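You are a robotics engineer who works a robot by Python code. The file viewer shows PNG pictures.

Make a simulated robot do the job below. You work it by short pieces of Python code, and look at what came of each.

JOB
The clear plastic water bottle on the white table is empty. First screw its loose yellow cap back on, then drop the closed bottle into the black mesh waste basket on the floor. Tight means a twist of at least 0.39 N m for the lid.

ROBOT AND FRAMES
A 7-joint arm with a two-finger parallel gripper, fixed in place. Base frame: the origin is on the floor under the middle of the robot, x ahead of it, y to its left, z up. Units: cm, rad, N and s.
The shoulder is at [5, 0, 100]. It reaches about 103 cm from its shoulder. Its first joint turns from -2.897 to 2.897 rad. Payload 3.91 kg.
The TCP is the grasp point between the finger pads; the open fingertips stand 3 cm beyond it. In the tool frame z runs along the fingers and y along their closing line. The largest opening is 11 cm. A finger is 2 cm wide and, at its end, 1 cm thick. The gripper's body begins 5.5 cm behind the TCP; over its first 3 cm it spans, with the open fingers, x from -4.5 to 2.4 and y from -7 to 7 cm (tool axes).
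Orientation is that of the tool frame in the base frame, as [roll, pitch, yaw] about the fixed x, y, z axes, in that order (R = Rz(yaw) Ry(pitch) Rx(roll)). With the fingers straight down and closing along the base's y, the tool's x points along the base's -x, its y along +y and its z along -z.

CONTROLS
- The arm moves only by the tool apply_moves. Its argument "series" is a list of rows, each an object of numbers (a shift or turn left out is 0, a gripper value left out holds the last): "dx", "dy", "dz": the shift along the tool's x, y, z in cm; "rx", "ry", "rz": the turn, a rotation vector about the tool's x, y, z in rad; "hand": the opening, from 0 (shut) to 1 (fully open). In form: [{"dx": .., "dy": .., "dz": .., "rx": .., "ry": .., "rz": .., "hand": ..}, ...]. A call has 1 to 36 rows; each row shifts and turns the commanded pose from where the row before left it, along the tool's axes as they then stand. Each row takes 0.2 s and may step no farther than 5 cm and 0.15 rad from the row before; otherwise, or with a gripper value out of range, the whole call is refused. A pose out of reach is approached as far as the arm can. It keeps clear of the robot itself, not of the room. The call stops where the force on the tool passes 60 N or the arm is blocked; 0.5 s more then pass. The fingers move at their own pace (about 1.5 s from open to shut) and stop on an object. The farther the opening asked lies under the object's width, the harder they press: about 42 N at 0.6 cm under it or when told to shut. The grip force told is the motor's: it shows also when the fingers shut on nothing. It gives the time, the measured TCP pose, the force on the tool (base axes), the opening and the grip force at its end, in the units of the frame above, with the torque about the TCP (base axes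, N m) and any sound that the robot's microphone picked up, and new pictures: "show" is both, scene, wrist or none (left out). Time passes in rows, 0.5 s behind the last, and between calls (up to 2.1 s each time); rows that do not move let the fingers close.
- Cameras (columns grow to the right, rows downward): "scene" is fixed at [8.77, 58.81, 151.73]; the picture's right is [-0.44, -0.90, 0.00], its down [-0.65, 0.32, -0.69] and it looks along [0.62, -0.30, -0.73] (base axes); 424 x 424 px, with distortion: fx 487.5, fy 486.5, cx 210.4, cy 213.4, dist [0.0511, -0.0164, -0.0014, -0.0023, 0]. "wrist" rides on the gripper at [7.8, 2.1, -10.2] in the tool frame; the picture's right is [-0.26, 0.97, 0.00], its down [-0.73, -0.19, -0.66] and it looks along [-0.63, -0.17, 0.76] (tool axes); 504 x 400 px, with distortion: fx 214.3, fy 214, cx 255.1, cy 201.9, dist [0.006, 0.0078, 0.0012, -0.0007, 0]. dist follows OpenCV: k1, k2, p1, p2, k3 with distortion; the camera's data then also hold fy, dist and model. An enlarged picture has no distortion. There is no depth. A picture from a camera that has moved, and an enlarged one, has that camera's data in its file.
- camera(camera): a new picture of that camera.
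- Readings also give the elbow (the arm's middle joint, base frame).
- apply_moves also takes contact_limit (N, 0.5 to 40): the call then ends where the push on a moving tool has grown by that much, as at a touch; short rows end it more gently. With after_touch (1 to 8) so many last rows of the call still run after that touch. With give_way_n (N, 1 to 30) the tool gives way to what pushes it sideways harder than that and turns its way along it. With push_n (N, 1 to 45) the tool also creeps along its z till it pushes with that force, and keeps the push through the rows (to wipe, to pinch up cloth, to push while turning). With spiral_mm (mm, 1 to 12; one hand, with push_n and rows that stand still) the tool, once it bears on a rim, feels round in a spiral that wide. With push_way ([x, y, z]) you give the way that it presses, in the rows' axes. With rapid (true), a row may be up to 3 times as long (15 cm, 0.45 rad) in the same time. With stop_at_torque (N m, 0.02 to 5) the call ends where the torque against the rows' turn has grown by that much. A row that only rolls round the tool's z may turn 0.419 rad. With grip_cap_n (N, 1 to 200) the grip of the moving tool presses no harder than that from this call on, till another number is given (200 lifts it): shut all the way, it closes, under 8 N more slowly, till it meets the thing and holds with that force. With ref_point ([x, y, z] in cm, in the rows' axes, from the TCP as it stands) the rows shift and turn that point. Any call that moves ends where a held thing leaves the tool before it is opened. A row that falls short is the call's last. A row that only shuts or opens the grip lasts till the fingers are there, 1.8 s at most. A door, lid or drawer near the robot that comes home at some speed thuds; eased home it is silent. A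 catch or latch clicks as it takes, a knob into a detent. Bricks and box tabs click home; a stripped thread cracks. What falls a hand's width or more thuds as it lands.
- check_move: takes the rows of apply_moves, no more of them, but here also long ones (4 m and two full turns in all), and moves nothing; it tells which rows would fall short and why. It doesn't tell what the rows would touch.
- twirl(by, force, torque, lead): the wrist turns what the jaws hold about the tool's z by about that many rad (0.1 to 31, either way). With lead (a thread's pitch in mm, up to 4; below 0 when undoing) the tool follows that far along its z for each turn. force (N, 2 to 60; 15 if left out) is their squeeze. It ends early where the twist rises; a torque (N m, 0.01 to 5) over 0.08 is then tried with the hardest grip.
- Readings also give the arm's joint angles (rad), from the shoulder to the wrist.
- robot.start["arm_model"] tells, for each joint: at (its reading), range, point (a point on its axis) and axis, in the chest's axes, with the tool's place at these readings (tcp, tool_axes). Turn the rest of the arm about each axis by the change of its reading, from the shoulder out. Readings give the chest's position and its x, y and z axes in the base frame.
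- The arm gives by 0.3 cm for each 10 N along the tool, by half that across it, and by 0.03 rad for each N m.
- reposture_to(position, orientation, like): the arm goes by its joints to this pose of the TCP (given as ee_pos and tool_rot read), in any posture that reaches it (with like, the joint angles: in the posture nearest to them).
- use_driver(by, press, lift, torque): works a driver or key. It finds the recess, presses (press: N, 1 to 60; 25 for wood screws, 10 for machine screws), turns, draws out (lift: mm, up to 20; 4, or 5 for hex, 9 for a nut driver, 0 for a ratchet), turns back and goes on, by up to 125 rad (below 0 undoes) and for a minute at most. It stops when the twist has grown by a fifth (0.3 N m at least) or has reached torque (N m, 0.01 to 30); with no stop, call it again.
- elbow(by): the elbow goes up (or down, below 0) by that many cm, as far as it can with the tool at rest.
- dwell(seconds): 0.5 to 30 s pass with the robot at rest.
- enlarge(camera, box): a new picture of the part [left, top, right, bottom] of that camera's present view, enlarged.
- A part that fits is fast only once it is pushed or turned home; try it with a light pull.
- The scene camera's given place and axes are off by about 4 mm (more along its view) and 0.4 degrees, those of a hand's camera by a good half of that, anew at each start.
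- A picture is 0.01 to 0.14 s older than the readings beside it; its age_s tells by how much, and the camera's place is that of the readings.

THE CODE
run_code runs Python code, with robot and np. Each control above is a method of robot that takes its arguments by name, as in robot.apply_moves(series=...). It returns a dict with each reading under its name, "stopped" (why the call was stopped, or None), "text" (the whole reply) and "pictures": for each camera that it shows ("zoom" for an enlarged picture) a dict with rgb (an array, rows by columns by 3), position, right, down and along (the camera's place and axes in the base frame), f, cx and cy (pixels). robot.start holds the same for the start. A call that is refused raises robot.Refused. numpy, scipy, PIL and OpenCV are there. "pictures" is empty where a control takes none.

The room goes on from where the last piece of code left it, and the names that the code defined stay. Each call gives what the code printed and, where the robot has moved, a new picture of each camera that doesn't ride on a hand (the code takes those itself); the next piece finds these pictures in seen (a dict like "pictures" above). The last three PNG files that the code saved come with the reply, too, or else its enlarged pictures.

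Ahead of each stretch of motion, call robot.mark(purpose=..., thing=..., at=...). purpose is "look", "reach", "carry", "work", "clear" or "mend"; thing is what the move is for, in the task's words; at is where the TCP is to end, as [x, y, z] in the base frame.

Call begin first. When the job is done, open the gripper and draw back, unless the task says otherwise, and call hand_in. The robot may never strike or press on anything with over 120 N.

Request:
begin()

```text
The code runs in /workdir/runs/start0.
time: 0.0
ee_pos: [45.95, 17.56, 113.48]
tool_rot: [-3.141, -0.001, 3.141]
contact_force: [-0.1, 0.0, -0.4]
wrist_torque: [0.0, -0.02, 0.01]
opening: 10.99
gripper_force: 0.0
joint angles: [-0.387, 0.024, 0.017, 1.84, 0.0, 1.278, 0.405]
elbow: [9.64, 1.92, 141.8]
chest position: [0.01, -0.02, 99.9]
chest axes: [[1.0, -0.0002, 0.0], [0.0002, 1.0, 0.0], [0.0, 0.0, 1.0]]
at 0 s; pictures: scene
```

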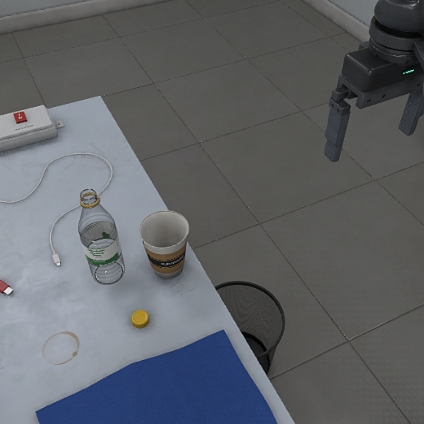

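```python
from PIL import Image
print(robot.start.keys())
for k,v in robot.start.items():
    if k!='pictures': print(k, v)
for k,p in robot.start['pictures'].items():
    print(k,{a:b for a,b in p.items() if a!='rgb'})
w=robot.camera(camera='wrist')
print(w['text'])
Image.fromarray(w['pictures']['wrist']['rgb']).resize((1008,800),Image.LANCZOS).save('w0.png')
z=robot.enlarge(camera='scene',box=[60,170,220,340])
print(z['text'])
print({a:b for a,b in z['pictures']['zoom'].items() if a!='rgb'}, z['pictures']['zoom']['rgb'].shape)
Image.fromarray(z['pictures']['zoom']['rgb']).save('z0.png')
Image.fromarray(robot.start['pictures']['scene']['rgb']).resize((1272,1272),Image.LANCZOS).save('s0.png')
```

```text
dict_keys(['stopped', 'text', 'time', 'ee_pos', 'tool_rot', 'contact_force', 'wrist_torque', 'opening', 'gripper_force', 'joint angles', 'elbow', 'chest position', 'chest axes', 'pictures', 'arm_model'])
stopped None
text time: 0.0
ee_pos: [45.95, 17.56, 113.48]
tool_rot: [-3.141, -0.001, 3.141]
contact_force: [-0.1, 0.0, -0.4]
wrist_torque: [0.0, -0.02, 0.01]
opening: 10.99
gripper_force: 0.0
joint angles: [-0.387, 0.024, 0.017, 1.84, 0.0, 1.278, 0.405]
elbow: [9.64, 1.92, 141.8]
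chest position: [0.01, -0.02, 99.9]
chest axes: [[1.0, -0.0002, 0.0], [0.0002, 1.0, 0.0], [0.0, 0.0, 1.0]]
time 0.0
ee_pos [45.95, 17.56, 113.48]
tool_rot [-3.141, -0.001, 3.141]
contact_force [-0.1, 0.0, -0.4]
wrist_torque [0.0, -0.02, 0.01]
opening 10.99
gripper_force 0.0
joint angles [-0.387, 0.024, 0.017, 1.84, 0.0, 1.278, 0.405]
elbow [9.64, 1.92, 141.8]
chest position [0.01, -0.02, 99.9]
chest axes [[1.0, -0.0002, 0.0], [0.0002, 1.0, 0.0], [0.0, 0.0, 1.0]]
arm_model {'at': [-0.38729, 0.02513, 0.0178, 1.83958, -0.00052, 1.27706, 0.40527], 'range': [[-2.86234, 2.86234], [-1.46608, 2.05949], [-2.56563, 2.56563], [0.03491, 2.56563], [-2.86234, 2.86234], [-2.00713, 2.00713], [-3.00197, 3.00197]], 'point': [[5.0, 0.0, -17.98], [5.0, 0.0, 0.02], [5.29, 0.11, 12.62], [9.61, 1.95, 41.91], [21.92, 7.23, 42.0], [45.85, 17.49, 34.12], [45.85, 17.49, 27.12]], 'axis': [[0.0, 0.0, -1.0], [-0.3776, 0.926, 0.0], [0.0231, 0.0094, 0.9997], [-0.3941, 0.9191, 0.0005], [0.8797, 0.3773, -0.2896], [-0.3942, 0.919, 0.0], [0.0, 0.0, -1.0]], 'slides': [False, False, False, False, False, False, False], 'tcp': [45.85, 17.49, 13.62], 'tool_axes': [[-1.0, 0.0002, 0.0], [0.0002, 1.0, 0.0], [0.0, 0.0, -1.0]]}
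scene {'position': array([  8.77,  58.81, 151.73]), 'right': array([-0.4372, -0.8994,  0.    ]), 'down': array([-0.6548,  0.3183, -0.6855]), 'along': array([ 0.6165, -0.2997, -0.7281]), 'f': 487.5, 'cx': 210.4, 'cy': 213.4, 'fy': 486.5, 'dist': array([ 0.0511, -0.0164, -0.0014, -0.0023,  0.    ]), 'model': 'radial', 'age_s': 0.072}
wrist {'position': array([ 38.07,  19.58, 123.79]), 'right': array([0.2573, 0.9663, 0.0024]), 'down': array([ 0.7294, -0.1959,  0.6555]), 'along': array([ 0.6339, -0.1669, -0.7552]), 'f': 214.3, 'cx': 255.1, 'cy': 201.9, 'fy': 214.0, 'dist': array([ 0.006 ,  0.0078,  0.0012, -0.0007,  0.    ]), 'model': 'radial', 'age_s': 0.074}
taken
2.49 times; it has an f, cx and cy of its own
{'position': array([  8.77,  58.81, 151.73]), 'right': array([-0.4372, -0.8994,  0.    ]), 'down': array([-0.6548,  0.3183, -0.6855]), 'along': array([ 0.6165, -0.2997, -0.7281]), 'f': 1215.9, 'cx': 386.2, 'cy': 108.3, 'age_s': 0.072} (424, 424, 3)
at 0 s; pictures: w0.png, z0.png, s0.png
```

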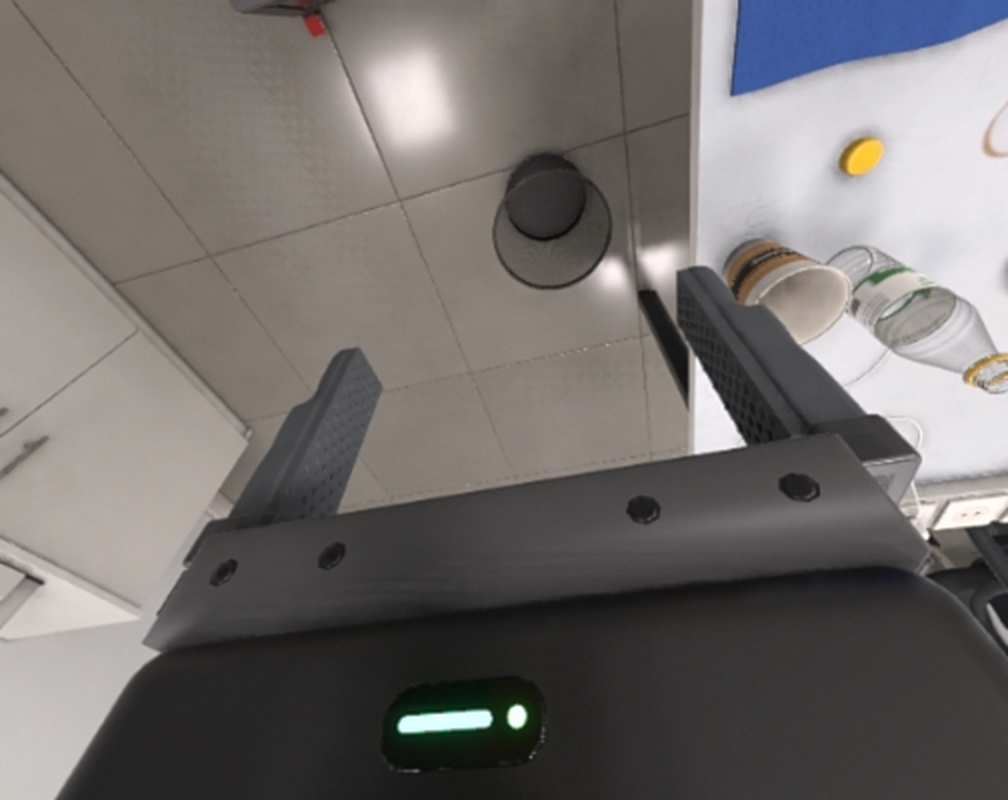

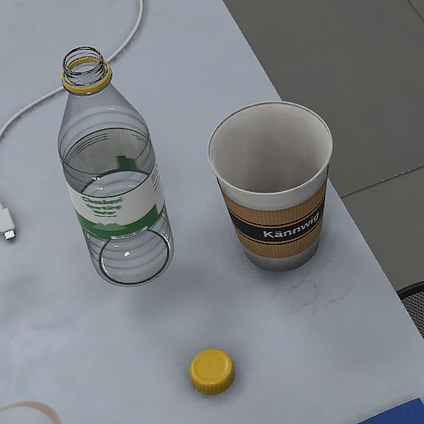

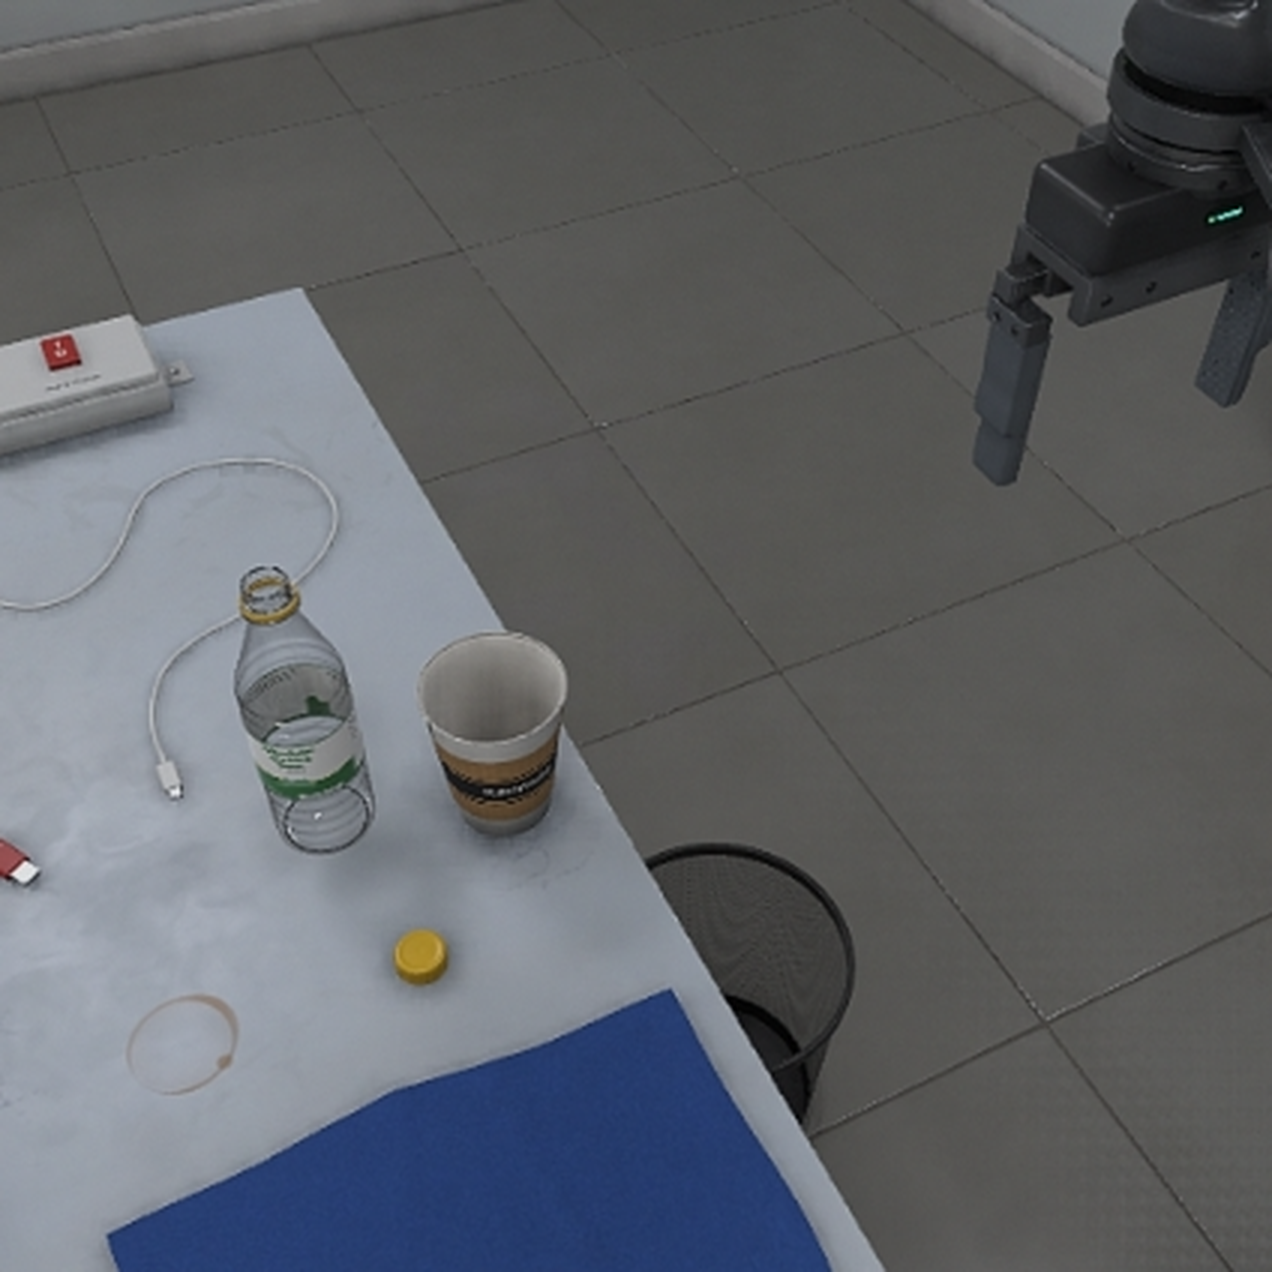

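```python
import cv2
def zoom(cam,box,name=None,scale=2):
    z=robot.enlarge(camera=cam,box=box)['pictures']['zoom']
    if name:
        im=Image.fromarray(z['rgb']); im.resize((im.width*scale,im.height*scale),Image.LANCZOS).save(name)
    return z
def ray(p,u,v):
    if 'dist' in p and p.get('dist') is not None:
        K=np.array([[p['f'],0,p['cx']],[0,p.get('fy',p['f']),p['cy']],[0,0,1.]])
        x,y=cv2.undistortPoints(np.array([[[u,v]]],float),K,np.array(p['dist'],float))[0,0]
    else:
        x=(u-p['cx'])/p['f']; y=(v-p['cy'])/p.get('fy',p['f'])
    d=x*np.array(p['right'])+y*np.array(p['down'])+np.array(p['along'])
    return np.array(p['position'],float), d/np.linalg.norm(d)
def proj(p,X):
    X=np.atleast_2d(X)-p['position']
    c=np.stack([X@p['right'],X@p['down'],X@p['along']],1)
    K=np.array([[p['f'],0,p['cx']],[0,p.get('fy',p['f']),p['cy']],[0,0,1.]])
    d=np.array(p['dist'],float) if p.get('dist') is not None else np.zeros(5)
    return cv2.projectPoints(c,np.zeros(3),np.zeros(3),K,d)[0][:,0]
def tri(rays):
    A=np.zeros((3,3));b=np.zeros(3)
    for o,d in rays:
        M=np.eye(3)-np.outer(d,d);A+=M;b+=M@o
    X=np.linalg.solve(A,b)
    return X,[np.linalg.norm(np.cross(X-o,d)) for o,d in rays]
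def onz(p,u,v,z):
    o,d=ray(p,u,v); return o+d*(z-o[2])/d[2]
zs_cap=zoom('scene',[105,284,175,354],'a.png')
zs_neck=zoom('scene',[55,165,125,235],'b.png')
zw_cap=zoom('wrist',[390,45,474,112],'c.png')
for z in (zs_cap,zs_neck,zw_cap): print({a:b for a,b in z.items() if a!='rgb'}, z['rgb'].shape)
```

```text
{'position': array([  8.77,  58.81, 151.73]), 'right': array([-0.4372, -0.8994,  0.    ]), 'down': array([-0.6548,  0.3183, -0.6855]), 'along': array([ 0.6165, -0.2997, -0.7281]), 'f': 2955.8, 'cx': 636.6, 'cy': -427.6, 'age_s': 0.072} (424, 424, 3)
{'position': array([  8.77,  58.81, 151.73]), 'right': array([-0.4372, -0.8994,  0.    ]), 'down': array([-0.6548,  0.3183, -0.6855]), 'along': array([ 0.6165, -0.2997, -0.7281]), 'f': 2955.8, 'cx': 937.8, 'cy': 292.9, 'age_s': 0.072} (424, 424, 3)
{'position': array([ 38.07,  19.58, 123.79]), 'right': array([0.2573, 0.9663, 0.0024]), 'down': array([ 0.7294, -0.1959,  0.6555]), 'along': array([ 0.6339, -0.1669, -0.7552]), 'f': 1265.3, 'cx': -780.0, 'cy': 920.4, 'age_s': 0.074} (396, 504, 3)
at 0 s; pictures: a.png, b.png, c.png
```

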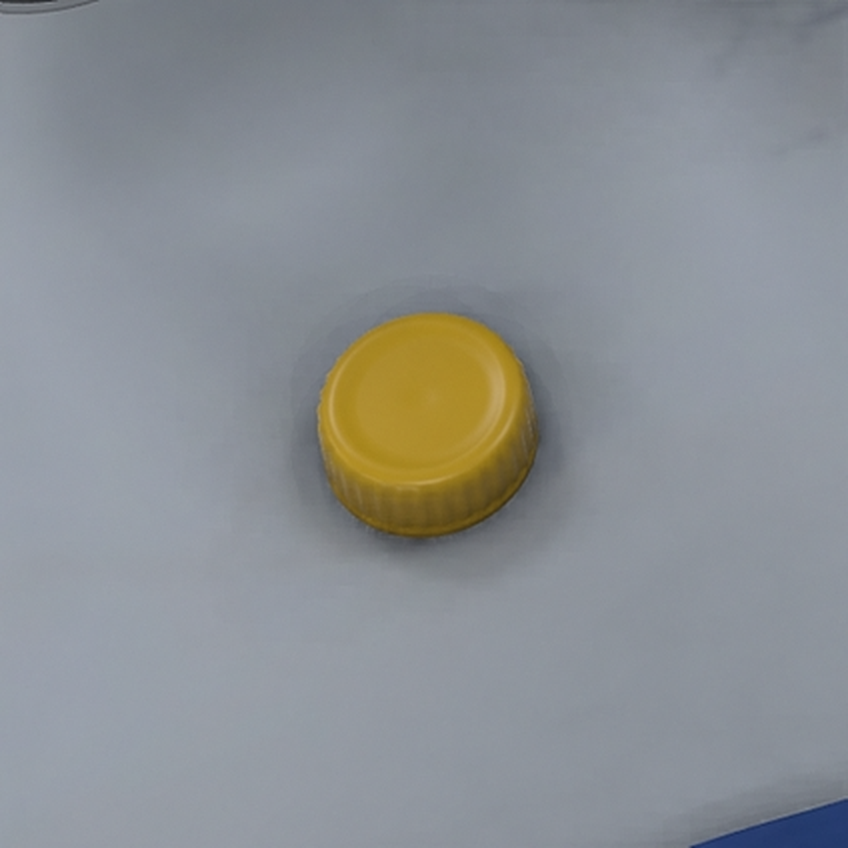

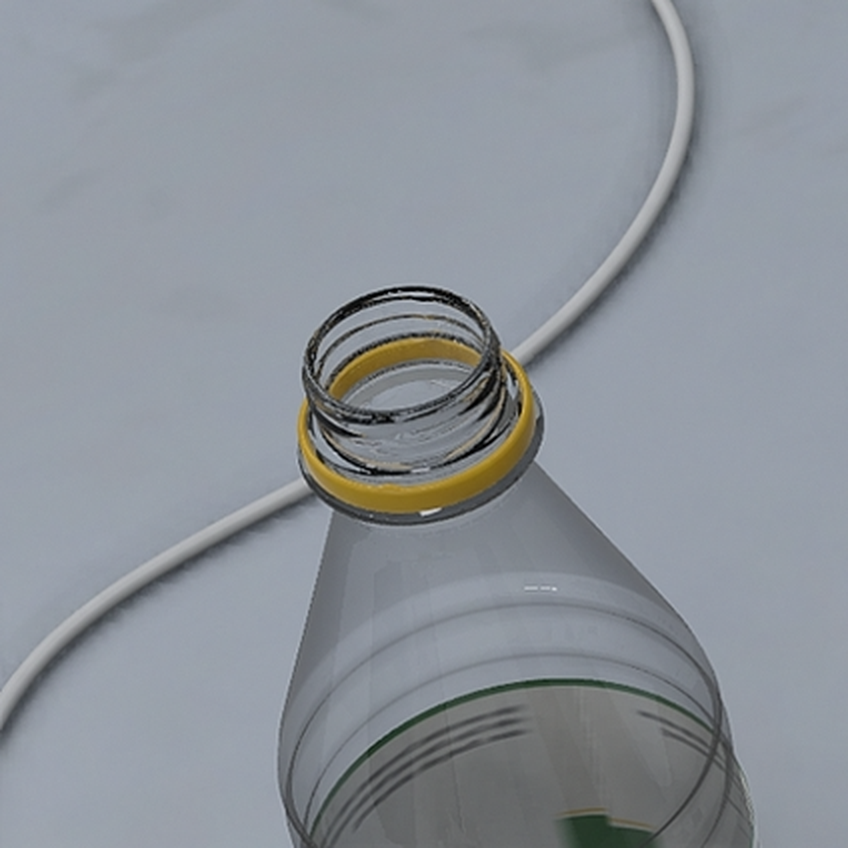

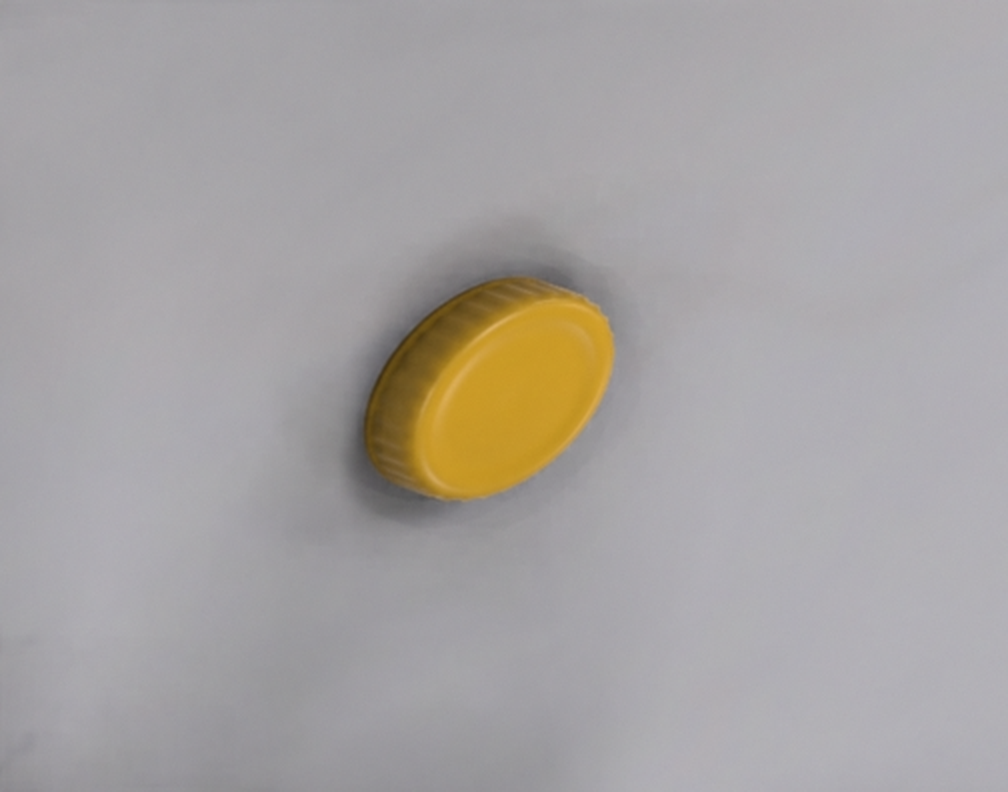

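```python
X,e=tri([ray(zs_cap,421/2,397/2),ray(zw_cap,516/2,399/2)]);print('cap top',X,e)
zw_neck=zoom('wrist',[420,150,504,217],'a.png')
zw_bot=zoom('wrist',[350,95,504,217],'b.png')
zs_base=zoom('scene',[70,230,140,300],'c.png')
for z in (zw_neck,zw_bot,zs_base): print({a:b for a,b in z.items() if a!='rgb'}, z['rgb'].shape)
```

```text
cap top [55.57455431 50.08628362 76.84666923] [np.float64(0.37871949326084986), np.float64(0.37871949326085796)]
{'position': array([ 38.07,  19.58, 123.79]), 'right': array([0.2573, 0.9663, 0.0024]), 'down': array([ 0.7294, -0.1959,  0.6555]), 'along': array([ 0.6339, -0.1669, -0.7552]), 'f': 1270.0, 'cx': -958.7, 'cy': 307.1, 'age_s': 0.074} (396, 504, 3)
{'position': array([ 38.07,  19.58, 123.79]), 'right': array([0.2573, 0.9663, 0.0024]), 'down': array([ 0.7294, -0.1959,  0.6555]), 'along': array([ 0.6339, -0.1669, -0.7552]), 'f': 694.8, 'cx': -297.8, 'cy': 346.6, 'age_s': 0.074} (396, 504, 3)
{'position': array([  8.77,  58.81, 151.73]), 'right': array([-0.4372, -0.8994,  0.    ]), 'down': array([-0.6548,  0.3183, -0.6855]), 'along': array([ 0.6165, -0.2997, -0.7281]), 'f': 2952.3, 'cx': 846.9, 'cy': -100.5, 'age_s': 0.072} (424, 424, 3)
at 0 s; pictures: a.png, b.png, c.png
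```

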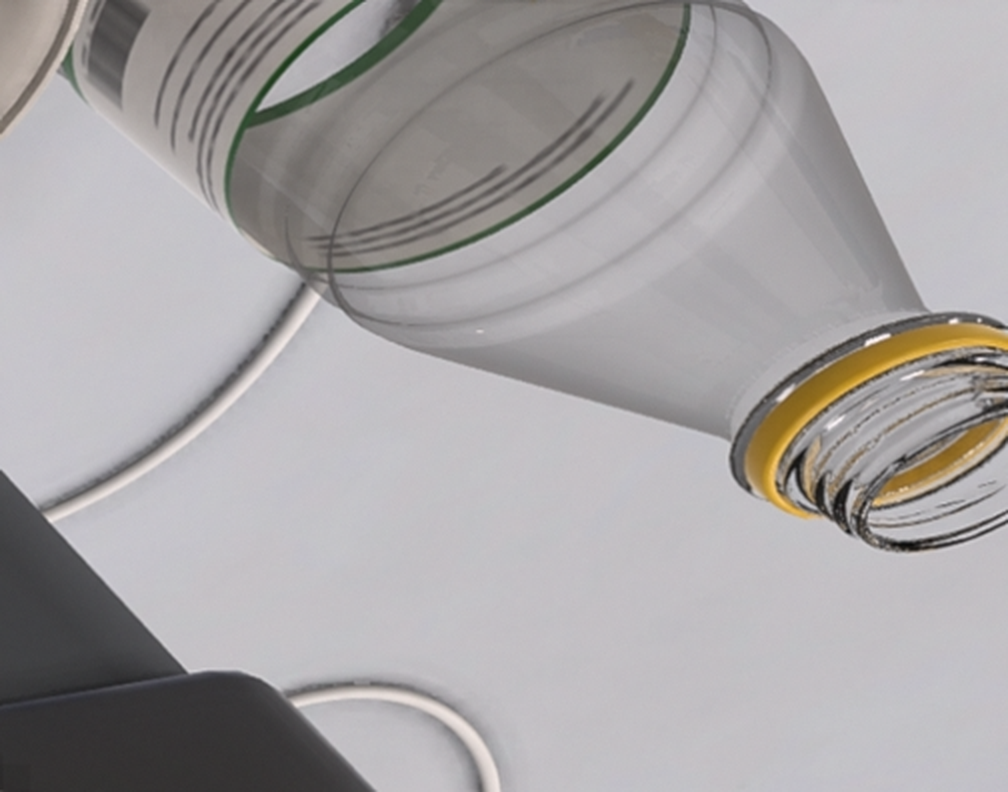

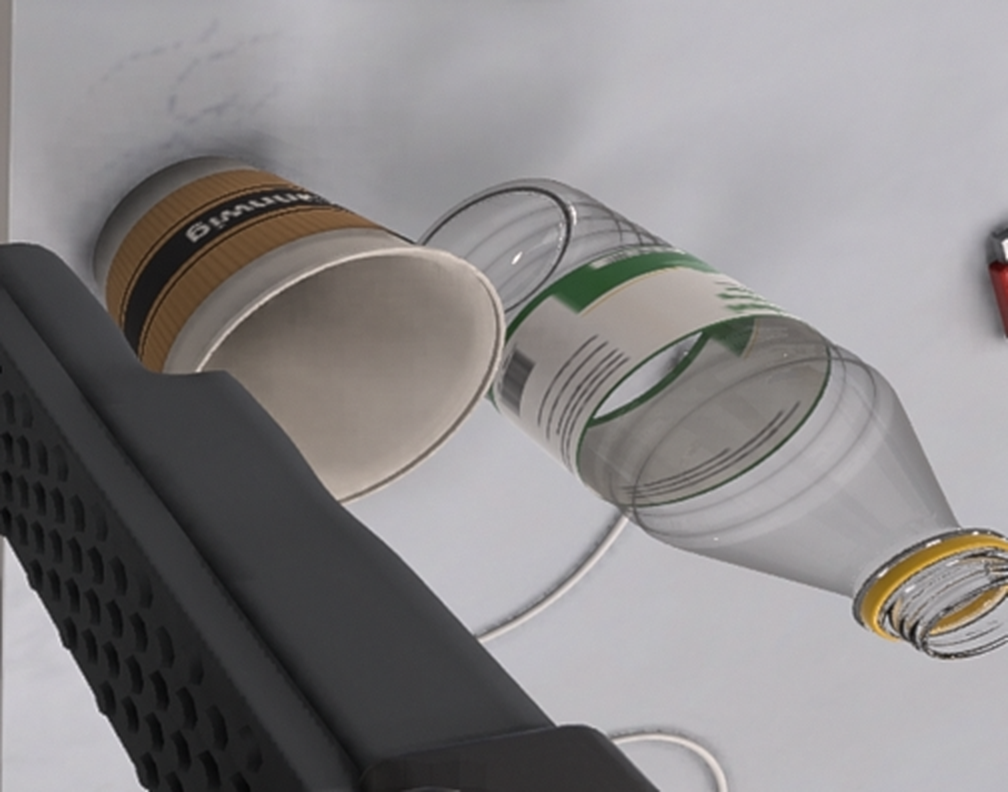

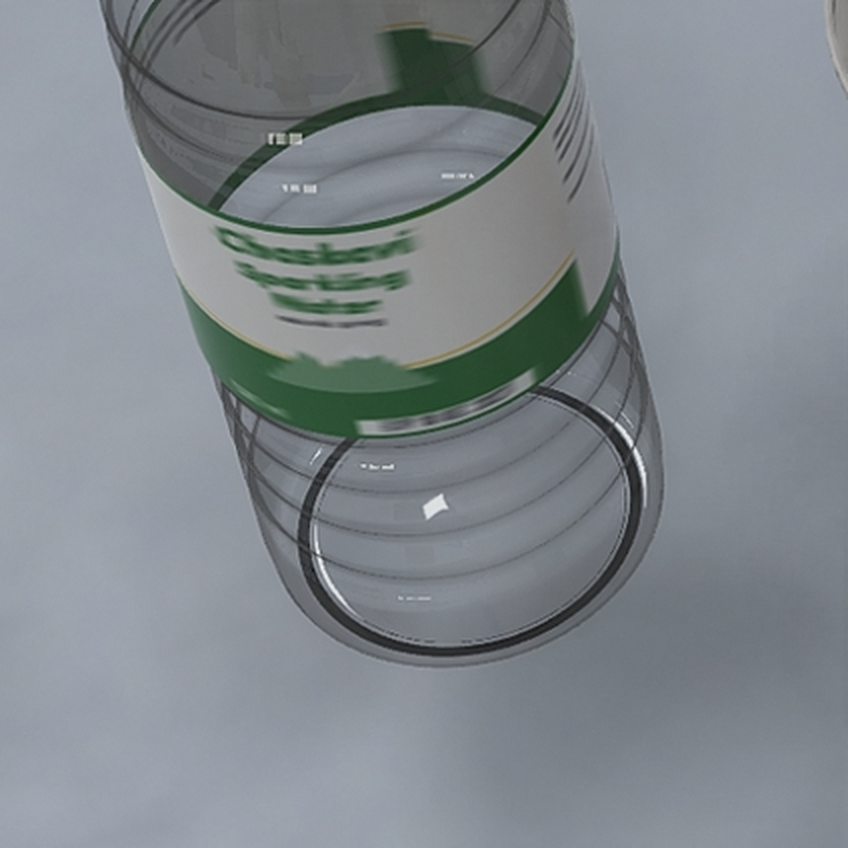

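```python
S=robot.start['pictures']['scene'];W=robot.start['pictures']['wrist']
print('neck top',tri([ray(zs_neck,402/2,353/2),ray(zw_neck,965/2,478/2)]))
print('ring',tri([ray(zs_neck,418/2,425/2),ray(zw_neck,890/2,420/2)]))
print('base',tri([ray(zs_base,470/2,518/2),ray(zw_bot,490/2,258/2)]))
print('cloth corner',tri([ray(S,671/3,989/3),ray(W,731/2,95/2)]))
print('cup top',tri([ray(S,493/3,688/3),ray(W,797/2,302/2)]))
for nm,(u,v) in dict(a=(303,288),b=(645,865),c=(884,1270),cloth2=(108,1236),cloth3=(390,1095),usb=(20,865),plug=(170,780),stain=(183,1043)).items():
    print(nm,onz(S,u/3,v/3,75.5))
zb_s=zoom('scene',[200,270,310,380],'a.png')
zb_w=zoom('wrist',[220,65,330,152],'b.png')
for z in (zb_s,zb_w): print({a:b for a,b in z.items() if a!='rgb'}, z['rgb'].shape)
```

```text
neck top (array([68.30536413, 51.84785628, 96.55686169]), [np.float64(0.2830176853531304), np.float64(0.28301768535308625)])
ring (array([68.27210777, 51.88650564, 95.26767783]), [np.float64(0.3046743766065271), np.float64(0.30467437660651747)])
base (array([67.96884033, 51.87228365, 75.79572693]), [np.float64(0.39851323560385765), np.float64(0.39851323560388)])
cloth corner (array([47.26829134, 37.7700915 , 75.82390096]), [np.float64(0.3222336069465407), np.float64(0.32223360694652287)])
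cup top (array([63.98996607, 41.0632046 , 86.55679767]), [np.float64(0.0276602542763621), np.float64(0.027660254276339277)])
a [126.46209067  35.0574321   75.5       ]
b [55.54788472 35.10524342 75.5       ]
c [28.23266385 35.08336062 75.5       ]
cloth2 [47.21633589 69.84452585 75.5       ]
cloth3 [48.08569295 54.44683247 75.5       ]
usb [72.58450478 69.82806684 75.5       ]
plug [75.15435798 59.98466995 75.5       ]
stain [56.20330451 63.83511893 75.5       ]
{'position': array([  8.77,  58.81, 151.73]), 'right': array([-0.4372, -0.8994,  0.    ]), 'down': array([-0.6548,  0.3183, -0.6855]), 'along': array([ 0.6165, -0.2997, -0.7281]), 'f': 1880.9, 'cx': 40.1, 'cy': -218.2, 'age_s': 0.072} (424, 424, 3)
{'position': array([ 38.07,  19.58, 123.79]), 'right': array([0.2573, 0.9663, 0.0024]), 'down': array([ 0.7294, -0.1959,  0.6555]), 'along': array([ 0.6339, -0.1669, -0.7552]), 'f': 974.8, 'cx': 161.5, 'cy': 622.7, 'age_s': 0.074} (396, 504, 3)
at 0 s; pictures: a.png, b.png
```

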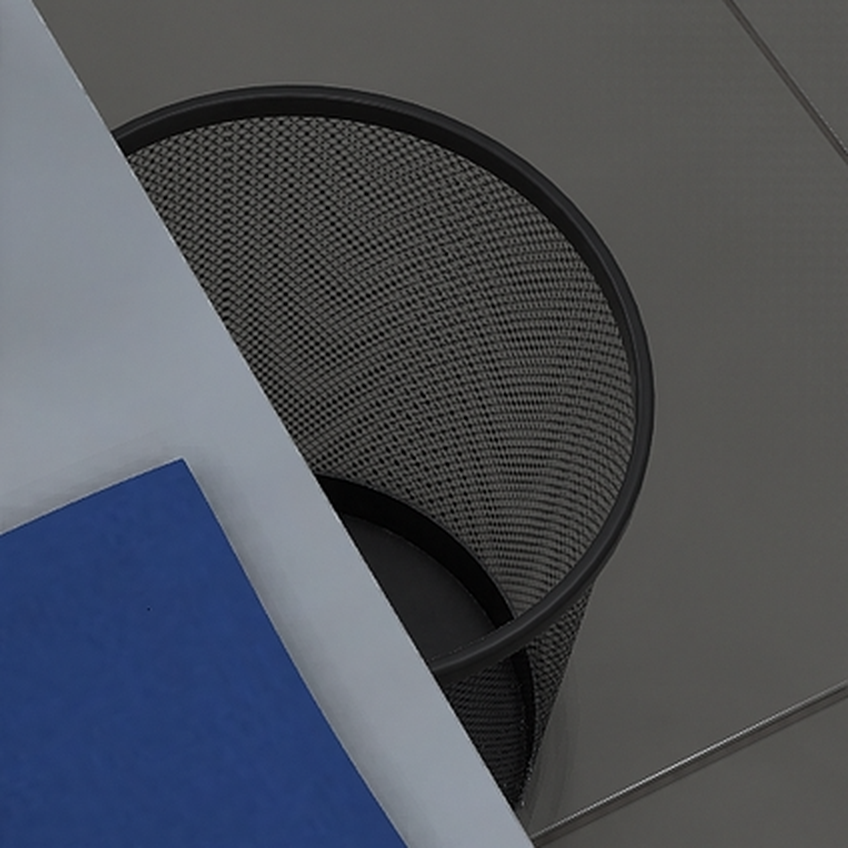

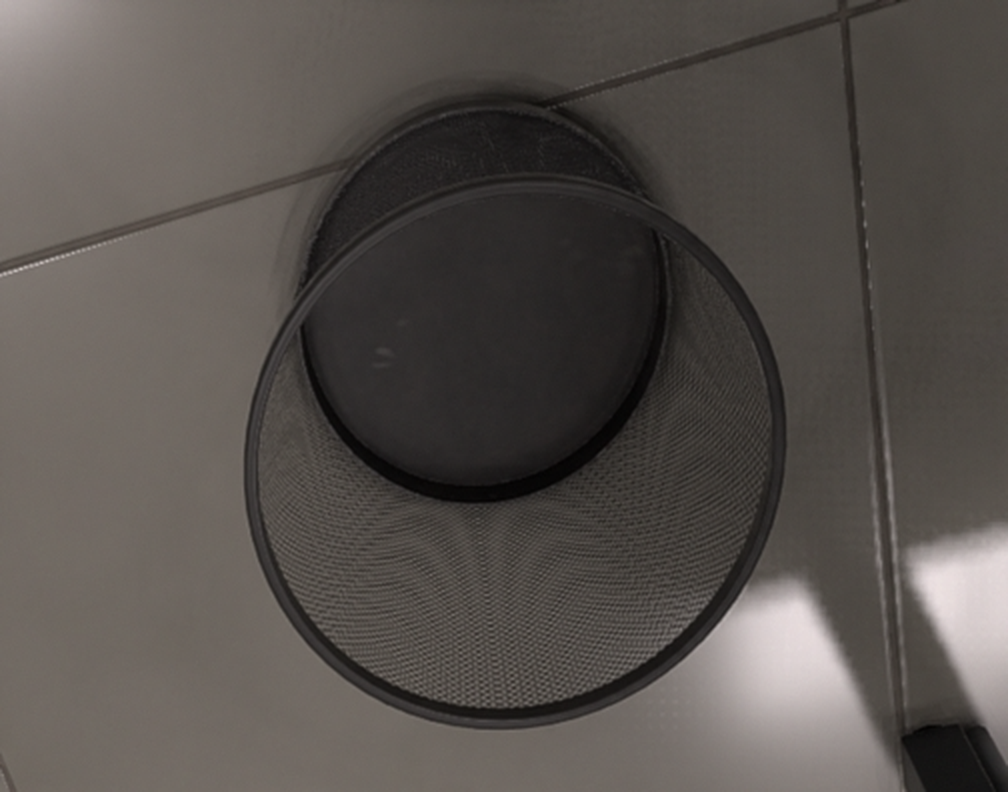

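```python
from scipy.optimize import least_squares
def fitcirc(views,x0,fixz=None):
    def res(x):
        r=[]
        for p,pts in views:
            for u,v in pts:
                P=onz(p,u,v,x[2] if fixz is None else fixz); r.append(np.hypot(P[0]-x[0],P[1]-x[1])-x[3])
        return r
    s=least_squares(res,x0);return s.x,np.std(s.fun)
ps=np.array([(112,135),(200,96),(300,85),(400,100),(500,148),(590,228),(640,320),(654,400),(640,495),(596,578),(520,640),(440,678)])/2
pw=np.array([(245,470),(275,340),(350,242),(440,187),(530,172),(620,186),(710,245),(770,340),(786,440),(760,560),(690,660),(590,716),(500,729),(400,710),(320,655),(265,565)])/2
print('basket rim',fitcirc([(zb_s,ps),(zb_w,pw)],[70,15,30,13]))
pb=np.array([(300,290),(330,195),(400,125),(490,98),(580,125),(640,190)])/2
pb2=np.array([(330,420),(400,485),(480,502),(560,485),(635,410),(668,300)])/2
print('basket base',fitcirc([(zb_w,pb)],[70,15,0,11],0), fitcirc([(zb_w,pb2)],[70,15,0,11],2))
# neck
pn=np.array([(302,368),(318,326),(360,295),(415,285),(465,296),(495,325),(500,350),(485,385),(440,412),(385,424),(340,417),(312,395)])/2
print('neck',fitcirc([(zs_neck,pn)],[68,52,96,1.3],96.5))
pc=np.array([(320,410),(335,358),(380,322),(430,312),(480,325),(517,360),(528,400),(515,445),(470,480),(410,492),(360,478),(330,450)])/2
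print('cap',fitcirc([(zs_cap,pc)],[55,50,76,1.5],76.7))
pcb=np.array([(326,475),(345,508),(380,530),(425,537),(470,527),(510,497),(535,455)])/2
for z in (75.2,75.4,75.6): print('capb',z,fitcirc([(zs_cap,pcb)],[55,50,76,1.5],z))
pbb=np.array([(298,540),(315,475),(310,590),(360,640),(440,657),(520,645),(600,595),(643,505),(625,440),(580,400)])/2
print('bottle base',fitcirc([(zs_base,pbb)],[68,52,75,3],75.6))
pl=np.array([(143,158),(210,212),(320,234),(420,217),(500,172),(560,100),(580,40)])/2
print('label',fitcirc([(zs_base,pl)],[68,52,75,3],88))
```

```text
basket rim (array([71.94799546, 19.793527  , 29.90656781, 13.0241809 ]), np.float64(0.5333978137135919))
basket base (array([73.09084035, 20.24412877,  0.        , 10.73122113]), np.float64(0.02188644203537609)) (array([73.45160415, 20.31082068,  0.        , 10.6396268 ]), np.float64(0.08218407988625466))
neck (array([67.9437895 , 51.89336415, 96.00192469,  1.31538696]), np.float64(0.019694714608091836))
cap (array([55.1492534 , 49.98779126, 76.01295876,  1.50820798]), np.float64(0.029775438995105975))
capb 75.2 (array([55.3898791 , 49.96308491, 76.        ,  1.57384379]), np.float64(0.007865301914357288))
capb 75.4 (array([55.26804402, 49.98620534, 75.98749638,  1.56973017]), np.float64(0.007844747090611243))
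capb 75.6 (array([55.14620992, 50.00932536, 75.99919343,  1.56561728]), np.float64(0.007824192270643664))
bottle base (array([67.6524431 , 51.8014885 , 75.        ,  2.72326923]), np.float64(0.013415637740577153))
label (array([66.53161008, 51.98815325, 74.99994582,  3.2109708 ]), np.float64(0.019257120672963077))
at 0 s; pictures: none, as the robot has not moved
```

```python
zg=zoom('scene',[300,0,424,170],'a.png')
zc=zoom('scene',[128,205,203,280],'b.png')
zf=zoom('scene',[315,95,385,165],'c.png')
from scipy.spatial.transform import Rotation as Rot
def pose(r): return np.array(r['ee_pos'],float), Rot.from_euler('xyz',r['tool_rot']).as_matrix()
p0,R0=pose(robot.start)
for z in (zg,zf):
    print({a:b for a,b in z.items() if a in('f','cx','cy')})
    for q in [(1,5.5,3),(-1,5.5,3),(1,6.5,3),(-1,6.5,3),(1,-5.5,3),(-1,-5.5,3),(2.4,7,-5.5),(-4.5,7,-5.5),(2.4,7,-8.5),(-4.5,7,-8.5)]:
        print(q,(proj(z,p0+R0@np.array(q))*2).round(0))
```

```text
{'f': 1227.7, 'cx': -116.1, 'cy': 532.3}
(1, 5.5, 3) [[404. 800.]]
(-1, 5.5, 3) [[358. 755.]]
(1, 6.5, 3) [[372. 811.]]
(-1, 6.5, 3) [[327. 766.]]
(1, -5.5, 3) [[739. 684.]]
(-1, -5.5, 3) [[689. 643.]]
(2.4, 7, -5.5) [[457. 568.]]
(-4.5, 7, -5.5) [[284. 418.]]
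(2.4, 7, -8.5) [[485. 453.]]
(-4.5, 7, -8.5) [[303. 306.]]
{'f': 2959.2, 'cx': -631.9, 'cy': 716.3}
(1, 5.5, 3) [[270. 795.]]
(-1, 5.5, 3) [[160. 687.]]
(1, 6.5, 3) [[192. 822.]]
(-1, 6.5, 3) [[ 83. 713.]]
(1, -5.5, 3) [[1076.  514.]]
(-1, -5.5, 3) [[957. 417.]]
(2.4, 7, -5.5) [[397. 236.]]
(-4.5, 7, -5.5) [[ -19. -125.]]
(2.4, 7, -8.5) [[465. -41.]]
(-4.5, 7, -8.5) [[  27. -395.]]
at 0 s; pictures: a.png, b.png, c.png
```

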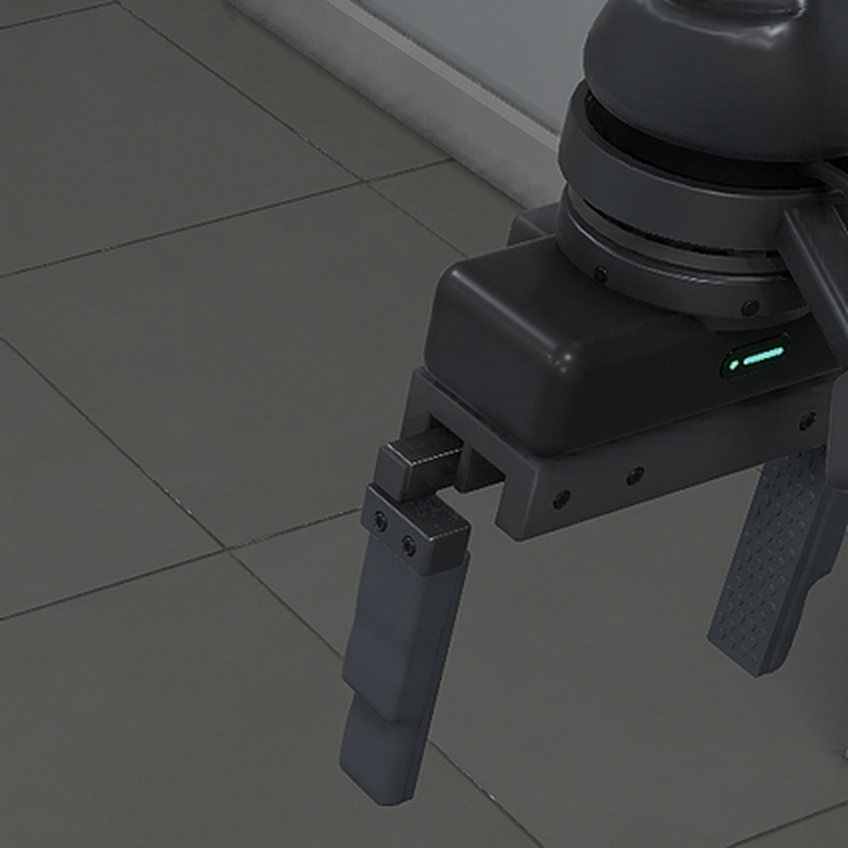

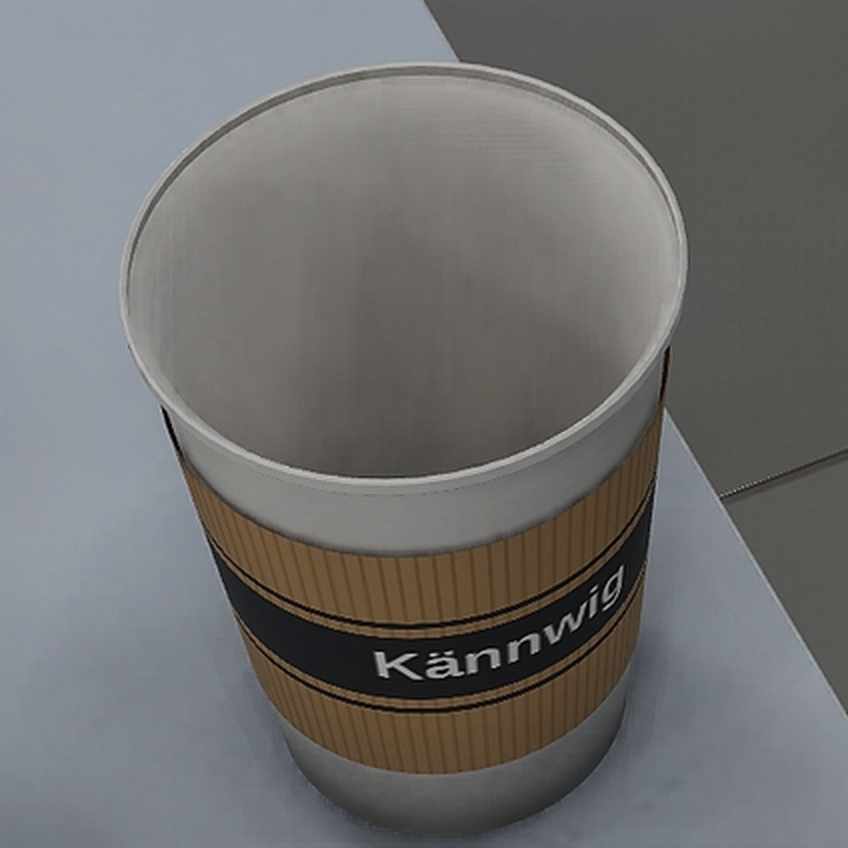

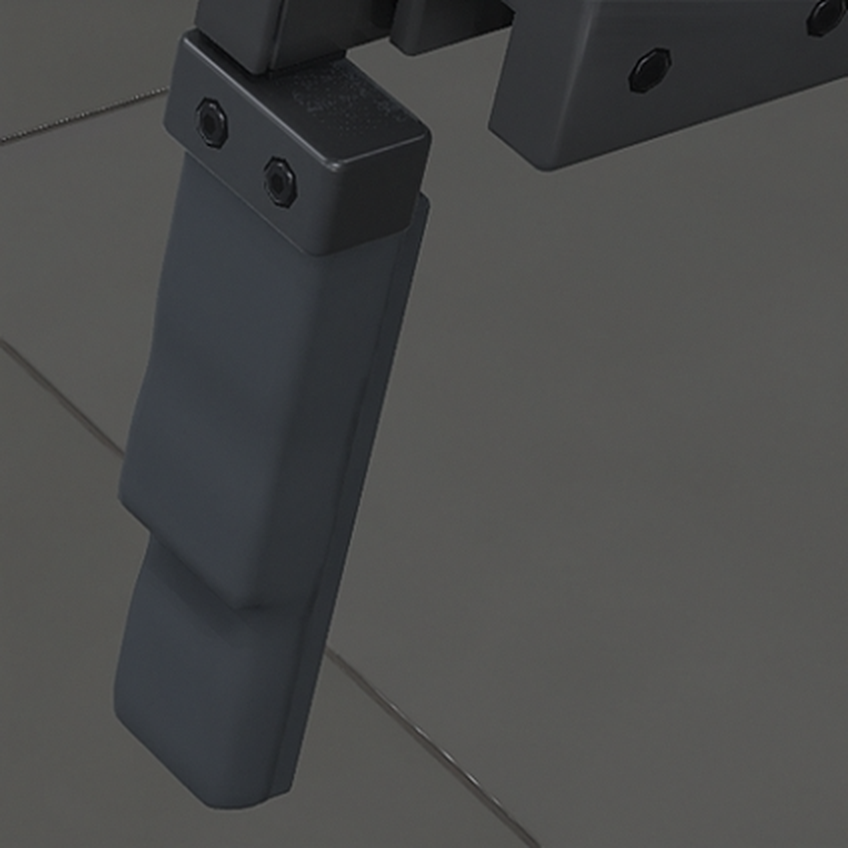

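```python
def Rdown(yaw): return Rot.from_euler('xyz',[np.pi,0,yaw]).as_matrix()
def rows_from(p,R,poses):
    rows=[]
    for q,Q,h in poses:
        d=R.T@(np.array(q)-p); rv=Rot.from_matrix(R.T@Q).as_rotvec()
        row=dict(dx=float(d[0]),dy=float(d[1]),dz=float(d[2]),rx=float(rv[0]),ry=float(rv[1]),rz=float(rv[2]))
        if h is not None: row['hand']=float(h)
        rows.append(row); p=np.array(q,float);R=Q
    return rows
def bez(P,t):
    P=[np.array(x,float) for x in P]
    while len(P)>1: P=[(1-t)*a+t*b for a,b in zip(P[:-1],P[1:])]
    return P[0]
def ease(t): return 0.5*t+0.5*(3*t*t-2*t**3)
def sstep(t): t=np.clip(t,0,1); return 3*t*t-2*t**3
def rowmax(rows): return max(np.linalg.norm([r.get(k,0) for k in('dx','dy','dz')]) for r in rows), max(np.linalg.norm([r.get(k,0) for k in('rx','ry','rz')]) for r in rows)
yawg=np.radians(155)
N=18
ctrl=[p0,(50.5,35,112.5),(55.3,50,104),(55.3,50,85.0)]
poses=[]
for i in range(1,N+1):
    t=i/N; s=sstep(t)*0.8+0.2*t
    poses.append((bez(ctrl,s),Rdown(np.pi+(yawg-np.pi)*sstep(t/0.75)),1-0.5*min(1,t/0.7)))
rows=rows_from(p0,R0,poses);print(rowmax(rows))
print(robot.check_move(series=rows)['text'])
robot.mark(purpose='reach',thing='yellow cap',at=[55.3,50.0,78.7])
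r=robot.apply_moves(series=rows,show='wrist');print(r['text'])
W1=r['pictures']['wrist'];r1=r
Image.fromarray(W1['rgb']).resize((1008,800),Image.LANCZOS).save('a.png')
print(proj(W1,np.array([55.3,50,76.7])))
```

```text
(np.float64(3.6379831465913917), np.float64(0.048326192264233694))
every row is in reach
time: 4.2
ee_pos: [55.32, 50.06, 85.31]
tool_rot: [3.135, 0.0, 2.701]
contact_force: [-0.3, -0.3, -0.6]
wrist_torque: [-0.02, 0.01, 0.01]
opening: 5.54
gripper_force: 0.0
joint angles: [-0.745, 0.88, 0.065, 1.255, -0.058, 1.004, 1.258]
elbow: [30.64, 23.73, 123.07]
joints allow a turn about the tool's z of: [2.269, -4.712]
chest position: [0.02, -0.01, 99.9]
chest axes: [[1.0, -0.0002, -0.0001], [0.0002, 1.0, -0.0001], [0.0001, 0.0001, 1.0]]
[[253.55940213 135.82103841]]
at 4 s; pictures: scene, a.png
```

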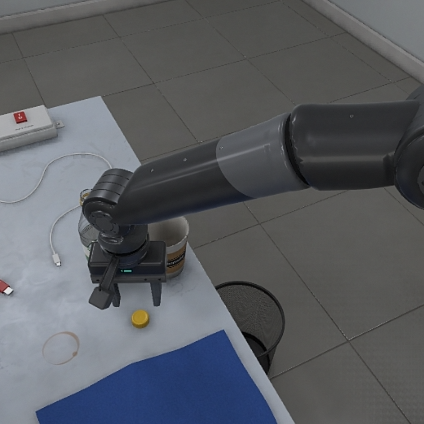

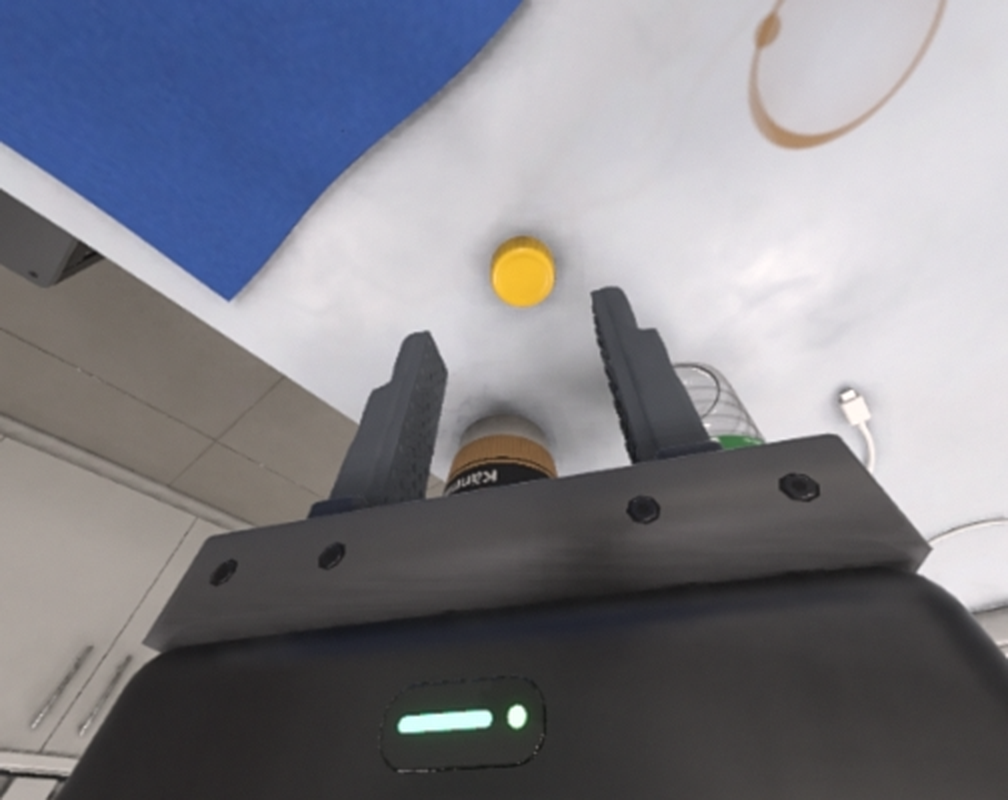

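```python
zw1=zoom('wrist',[219,102,303,169],'a.png')
zw1f=zoom('wrist',[180,110,340,237],'b.png')
zs1=zoom('scene',[100,265,172,337],'c.png')
for z in (zw1,zw1f,zs1): print({a:b for a,b in z.items() if a!='rgb'}, z['rgb'].shape)
r=robot.camera(camera='wrist');print(r.keys())
```

```text
{'position': array([49.09, 55.32, 95.39]), 'right': array([0.6469, 0.7626, 0.0053]), 'down': array([ 0.5751, -0.4923,  0.6534]), 'along': array([ 0.5008, -0.4196, -0.7571]), 'f': 1262.3, 'cx': 217.1, 'cy': 589.4, 'age_s': 0.086} (396, 504, 3)
{'position': array([49.09, 55.32, 95.39]), 'right': array([0.6469, 0.7626, 0.0053]), 'down': array([ 0.5751, -0.4923,  0.6534]), 'along': array([ 0.5008, -0.4196, -0.7571]), 'f': 666.3, 'cx': 236.4, 'cy': 286.3, 'age_s': 0.086} (396, 504, 3)
{'position': array([  8.77,  58.81, 151.73]), 'right': array([-0.4372, -0.8994,  0.    ]), 'down': array([-0.6548,  0.3183, -0.6855]), 'along': array([ 0.6165, -0.2997, -0.7281]), 'f': 2872.4, 'cx': 648.1, 'cy': -304.0, 'age_s': 0.084} (424, 424, 3)
dict_keys(['stopped', 'text', 'taken', 'pictures'])
at 4 s; pictures: a.png, b.png, c.png
```

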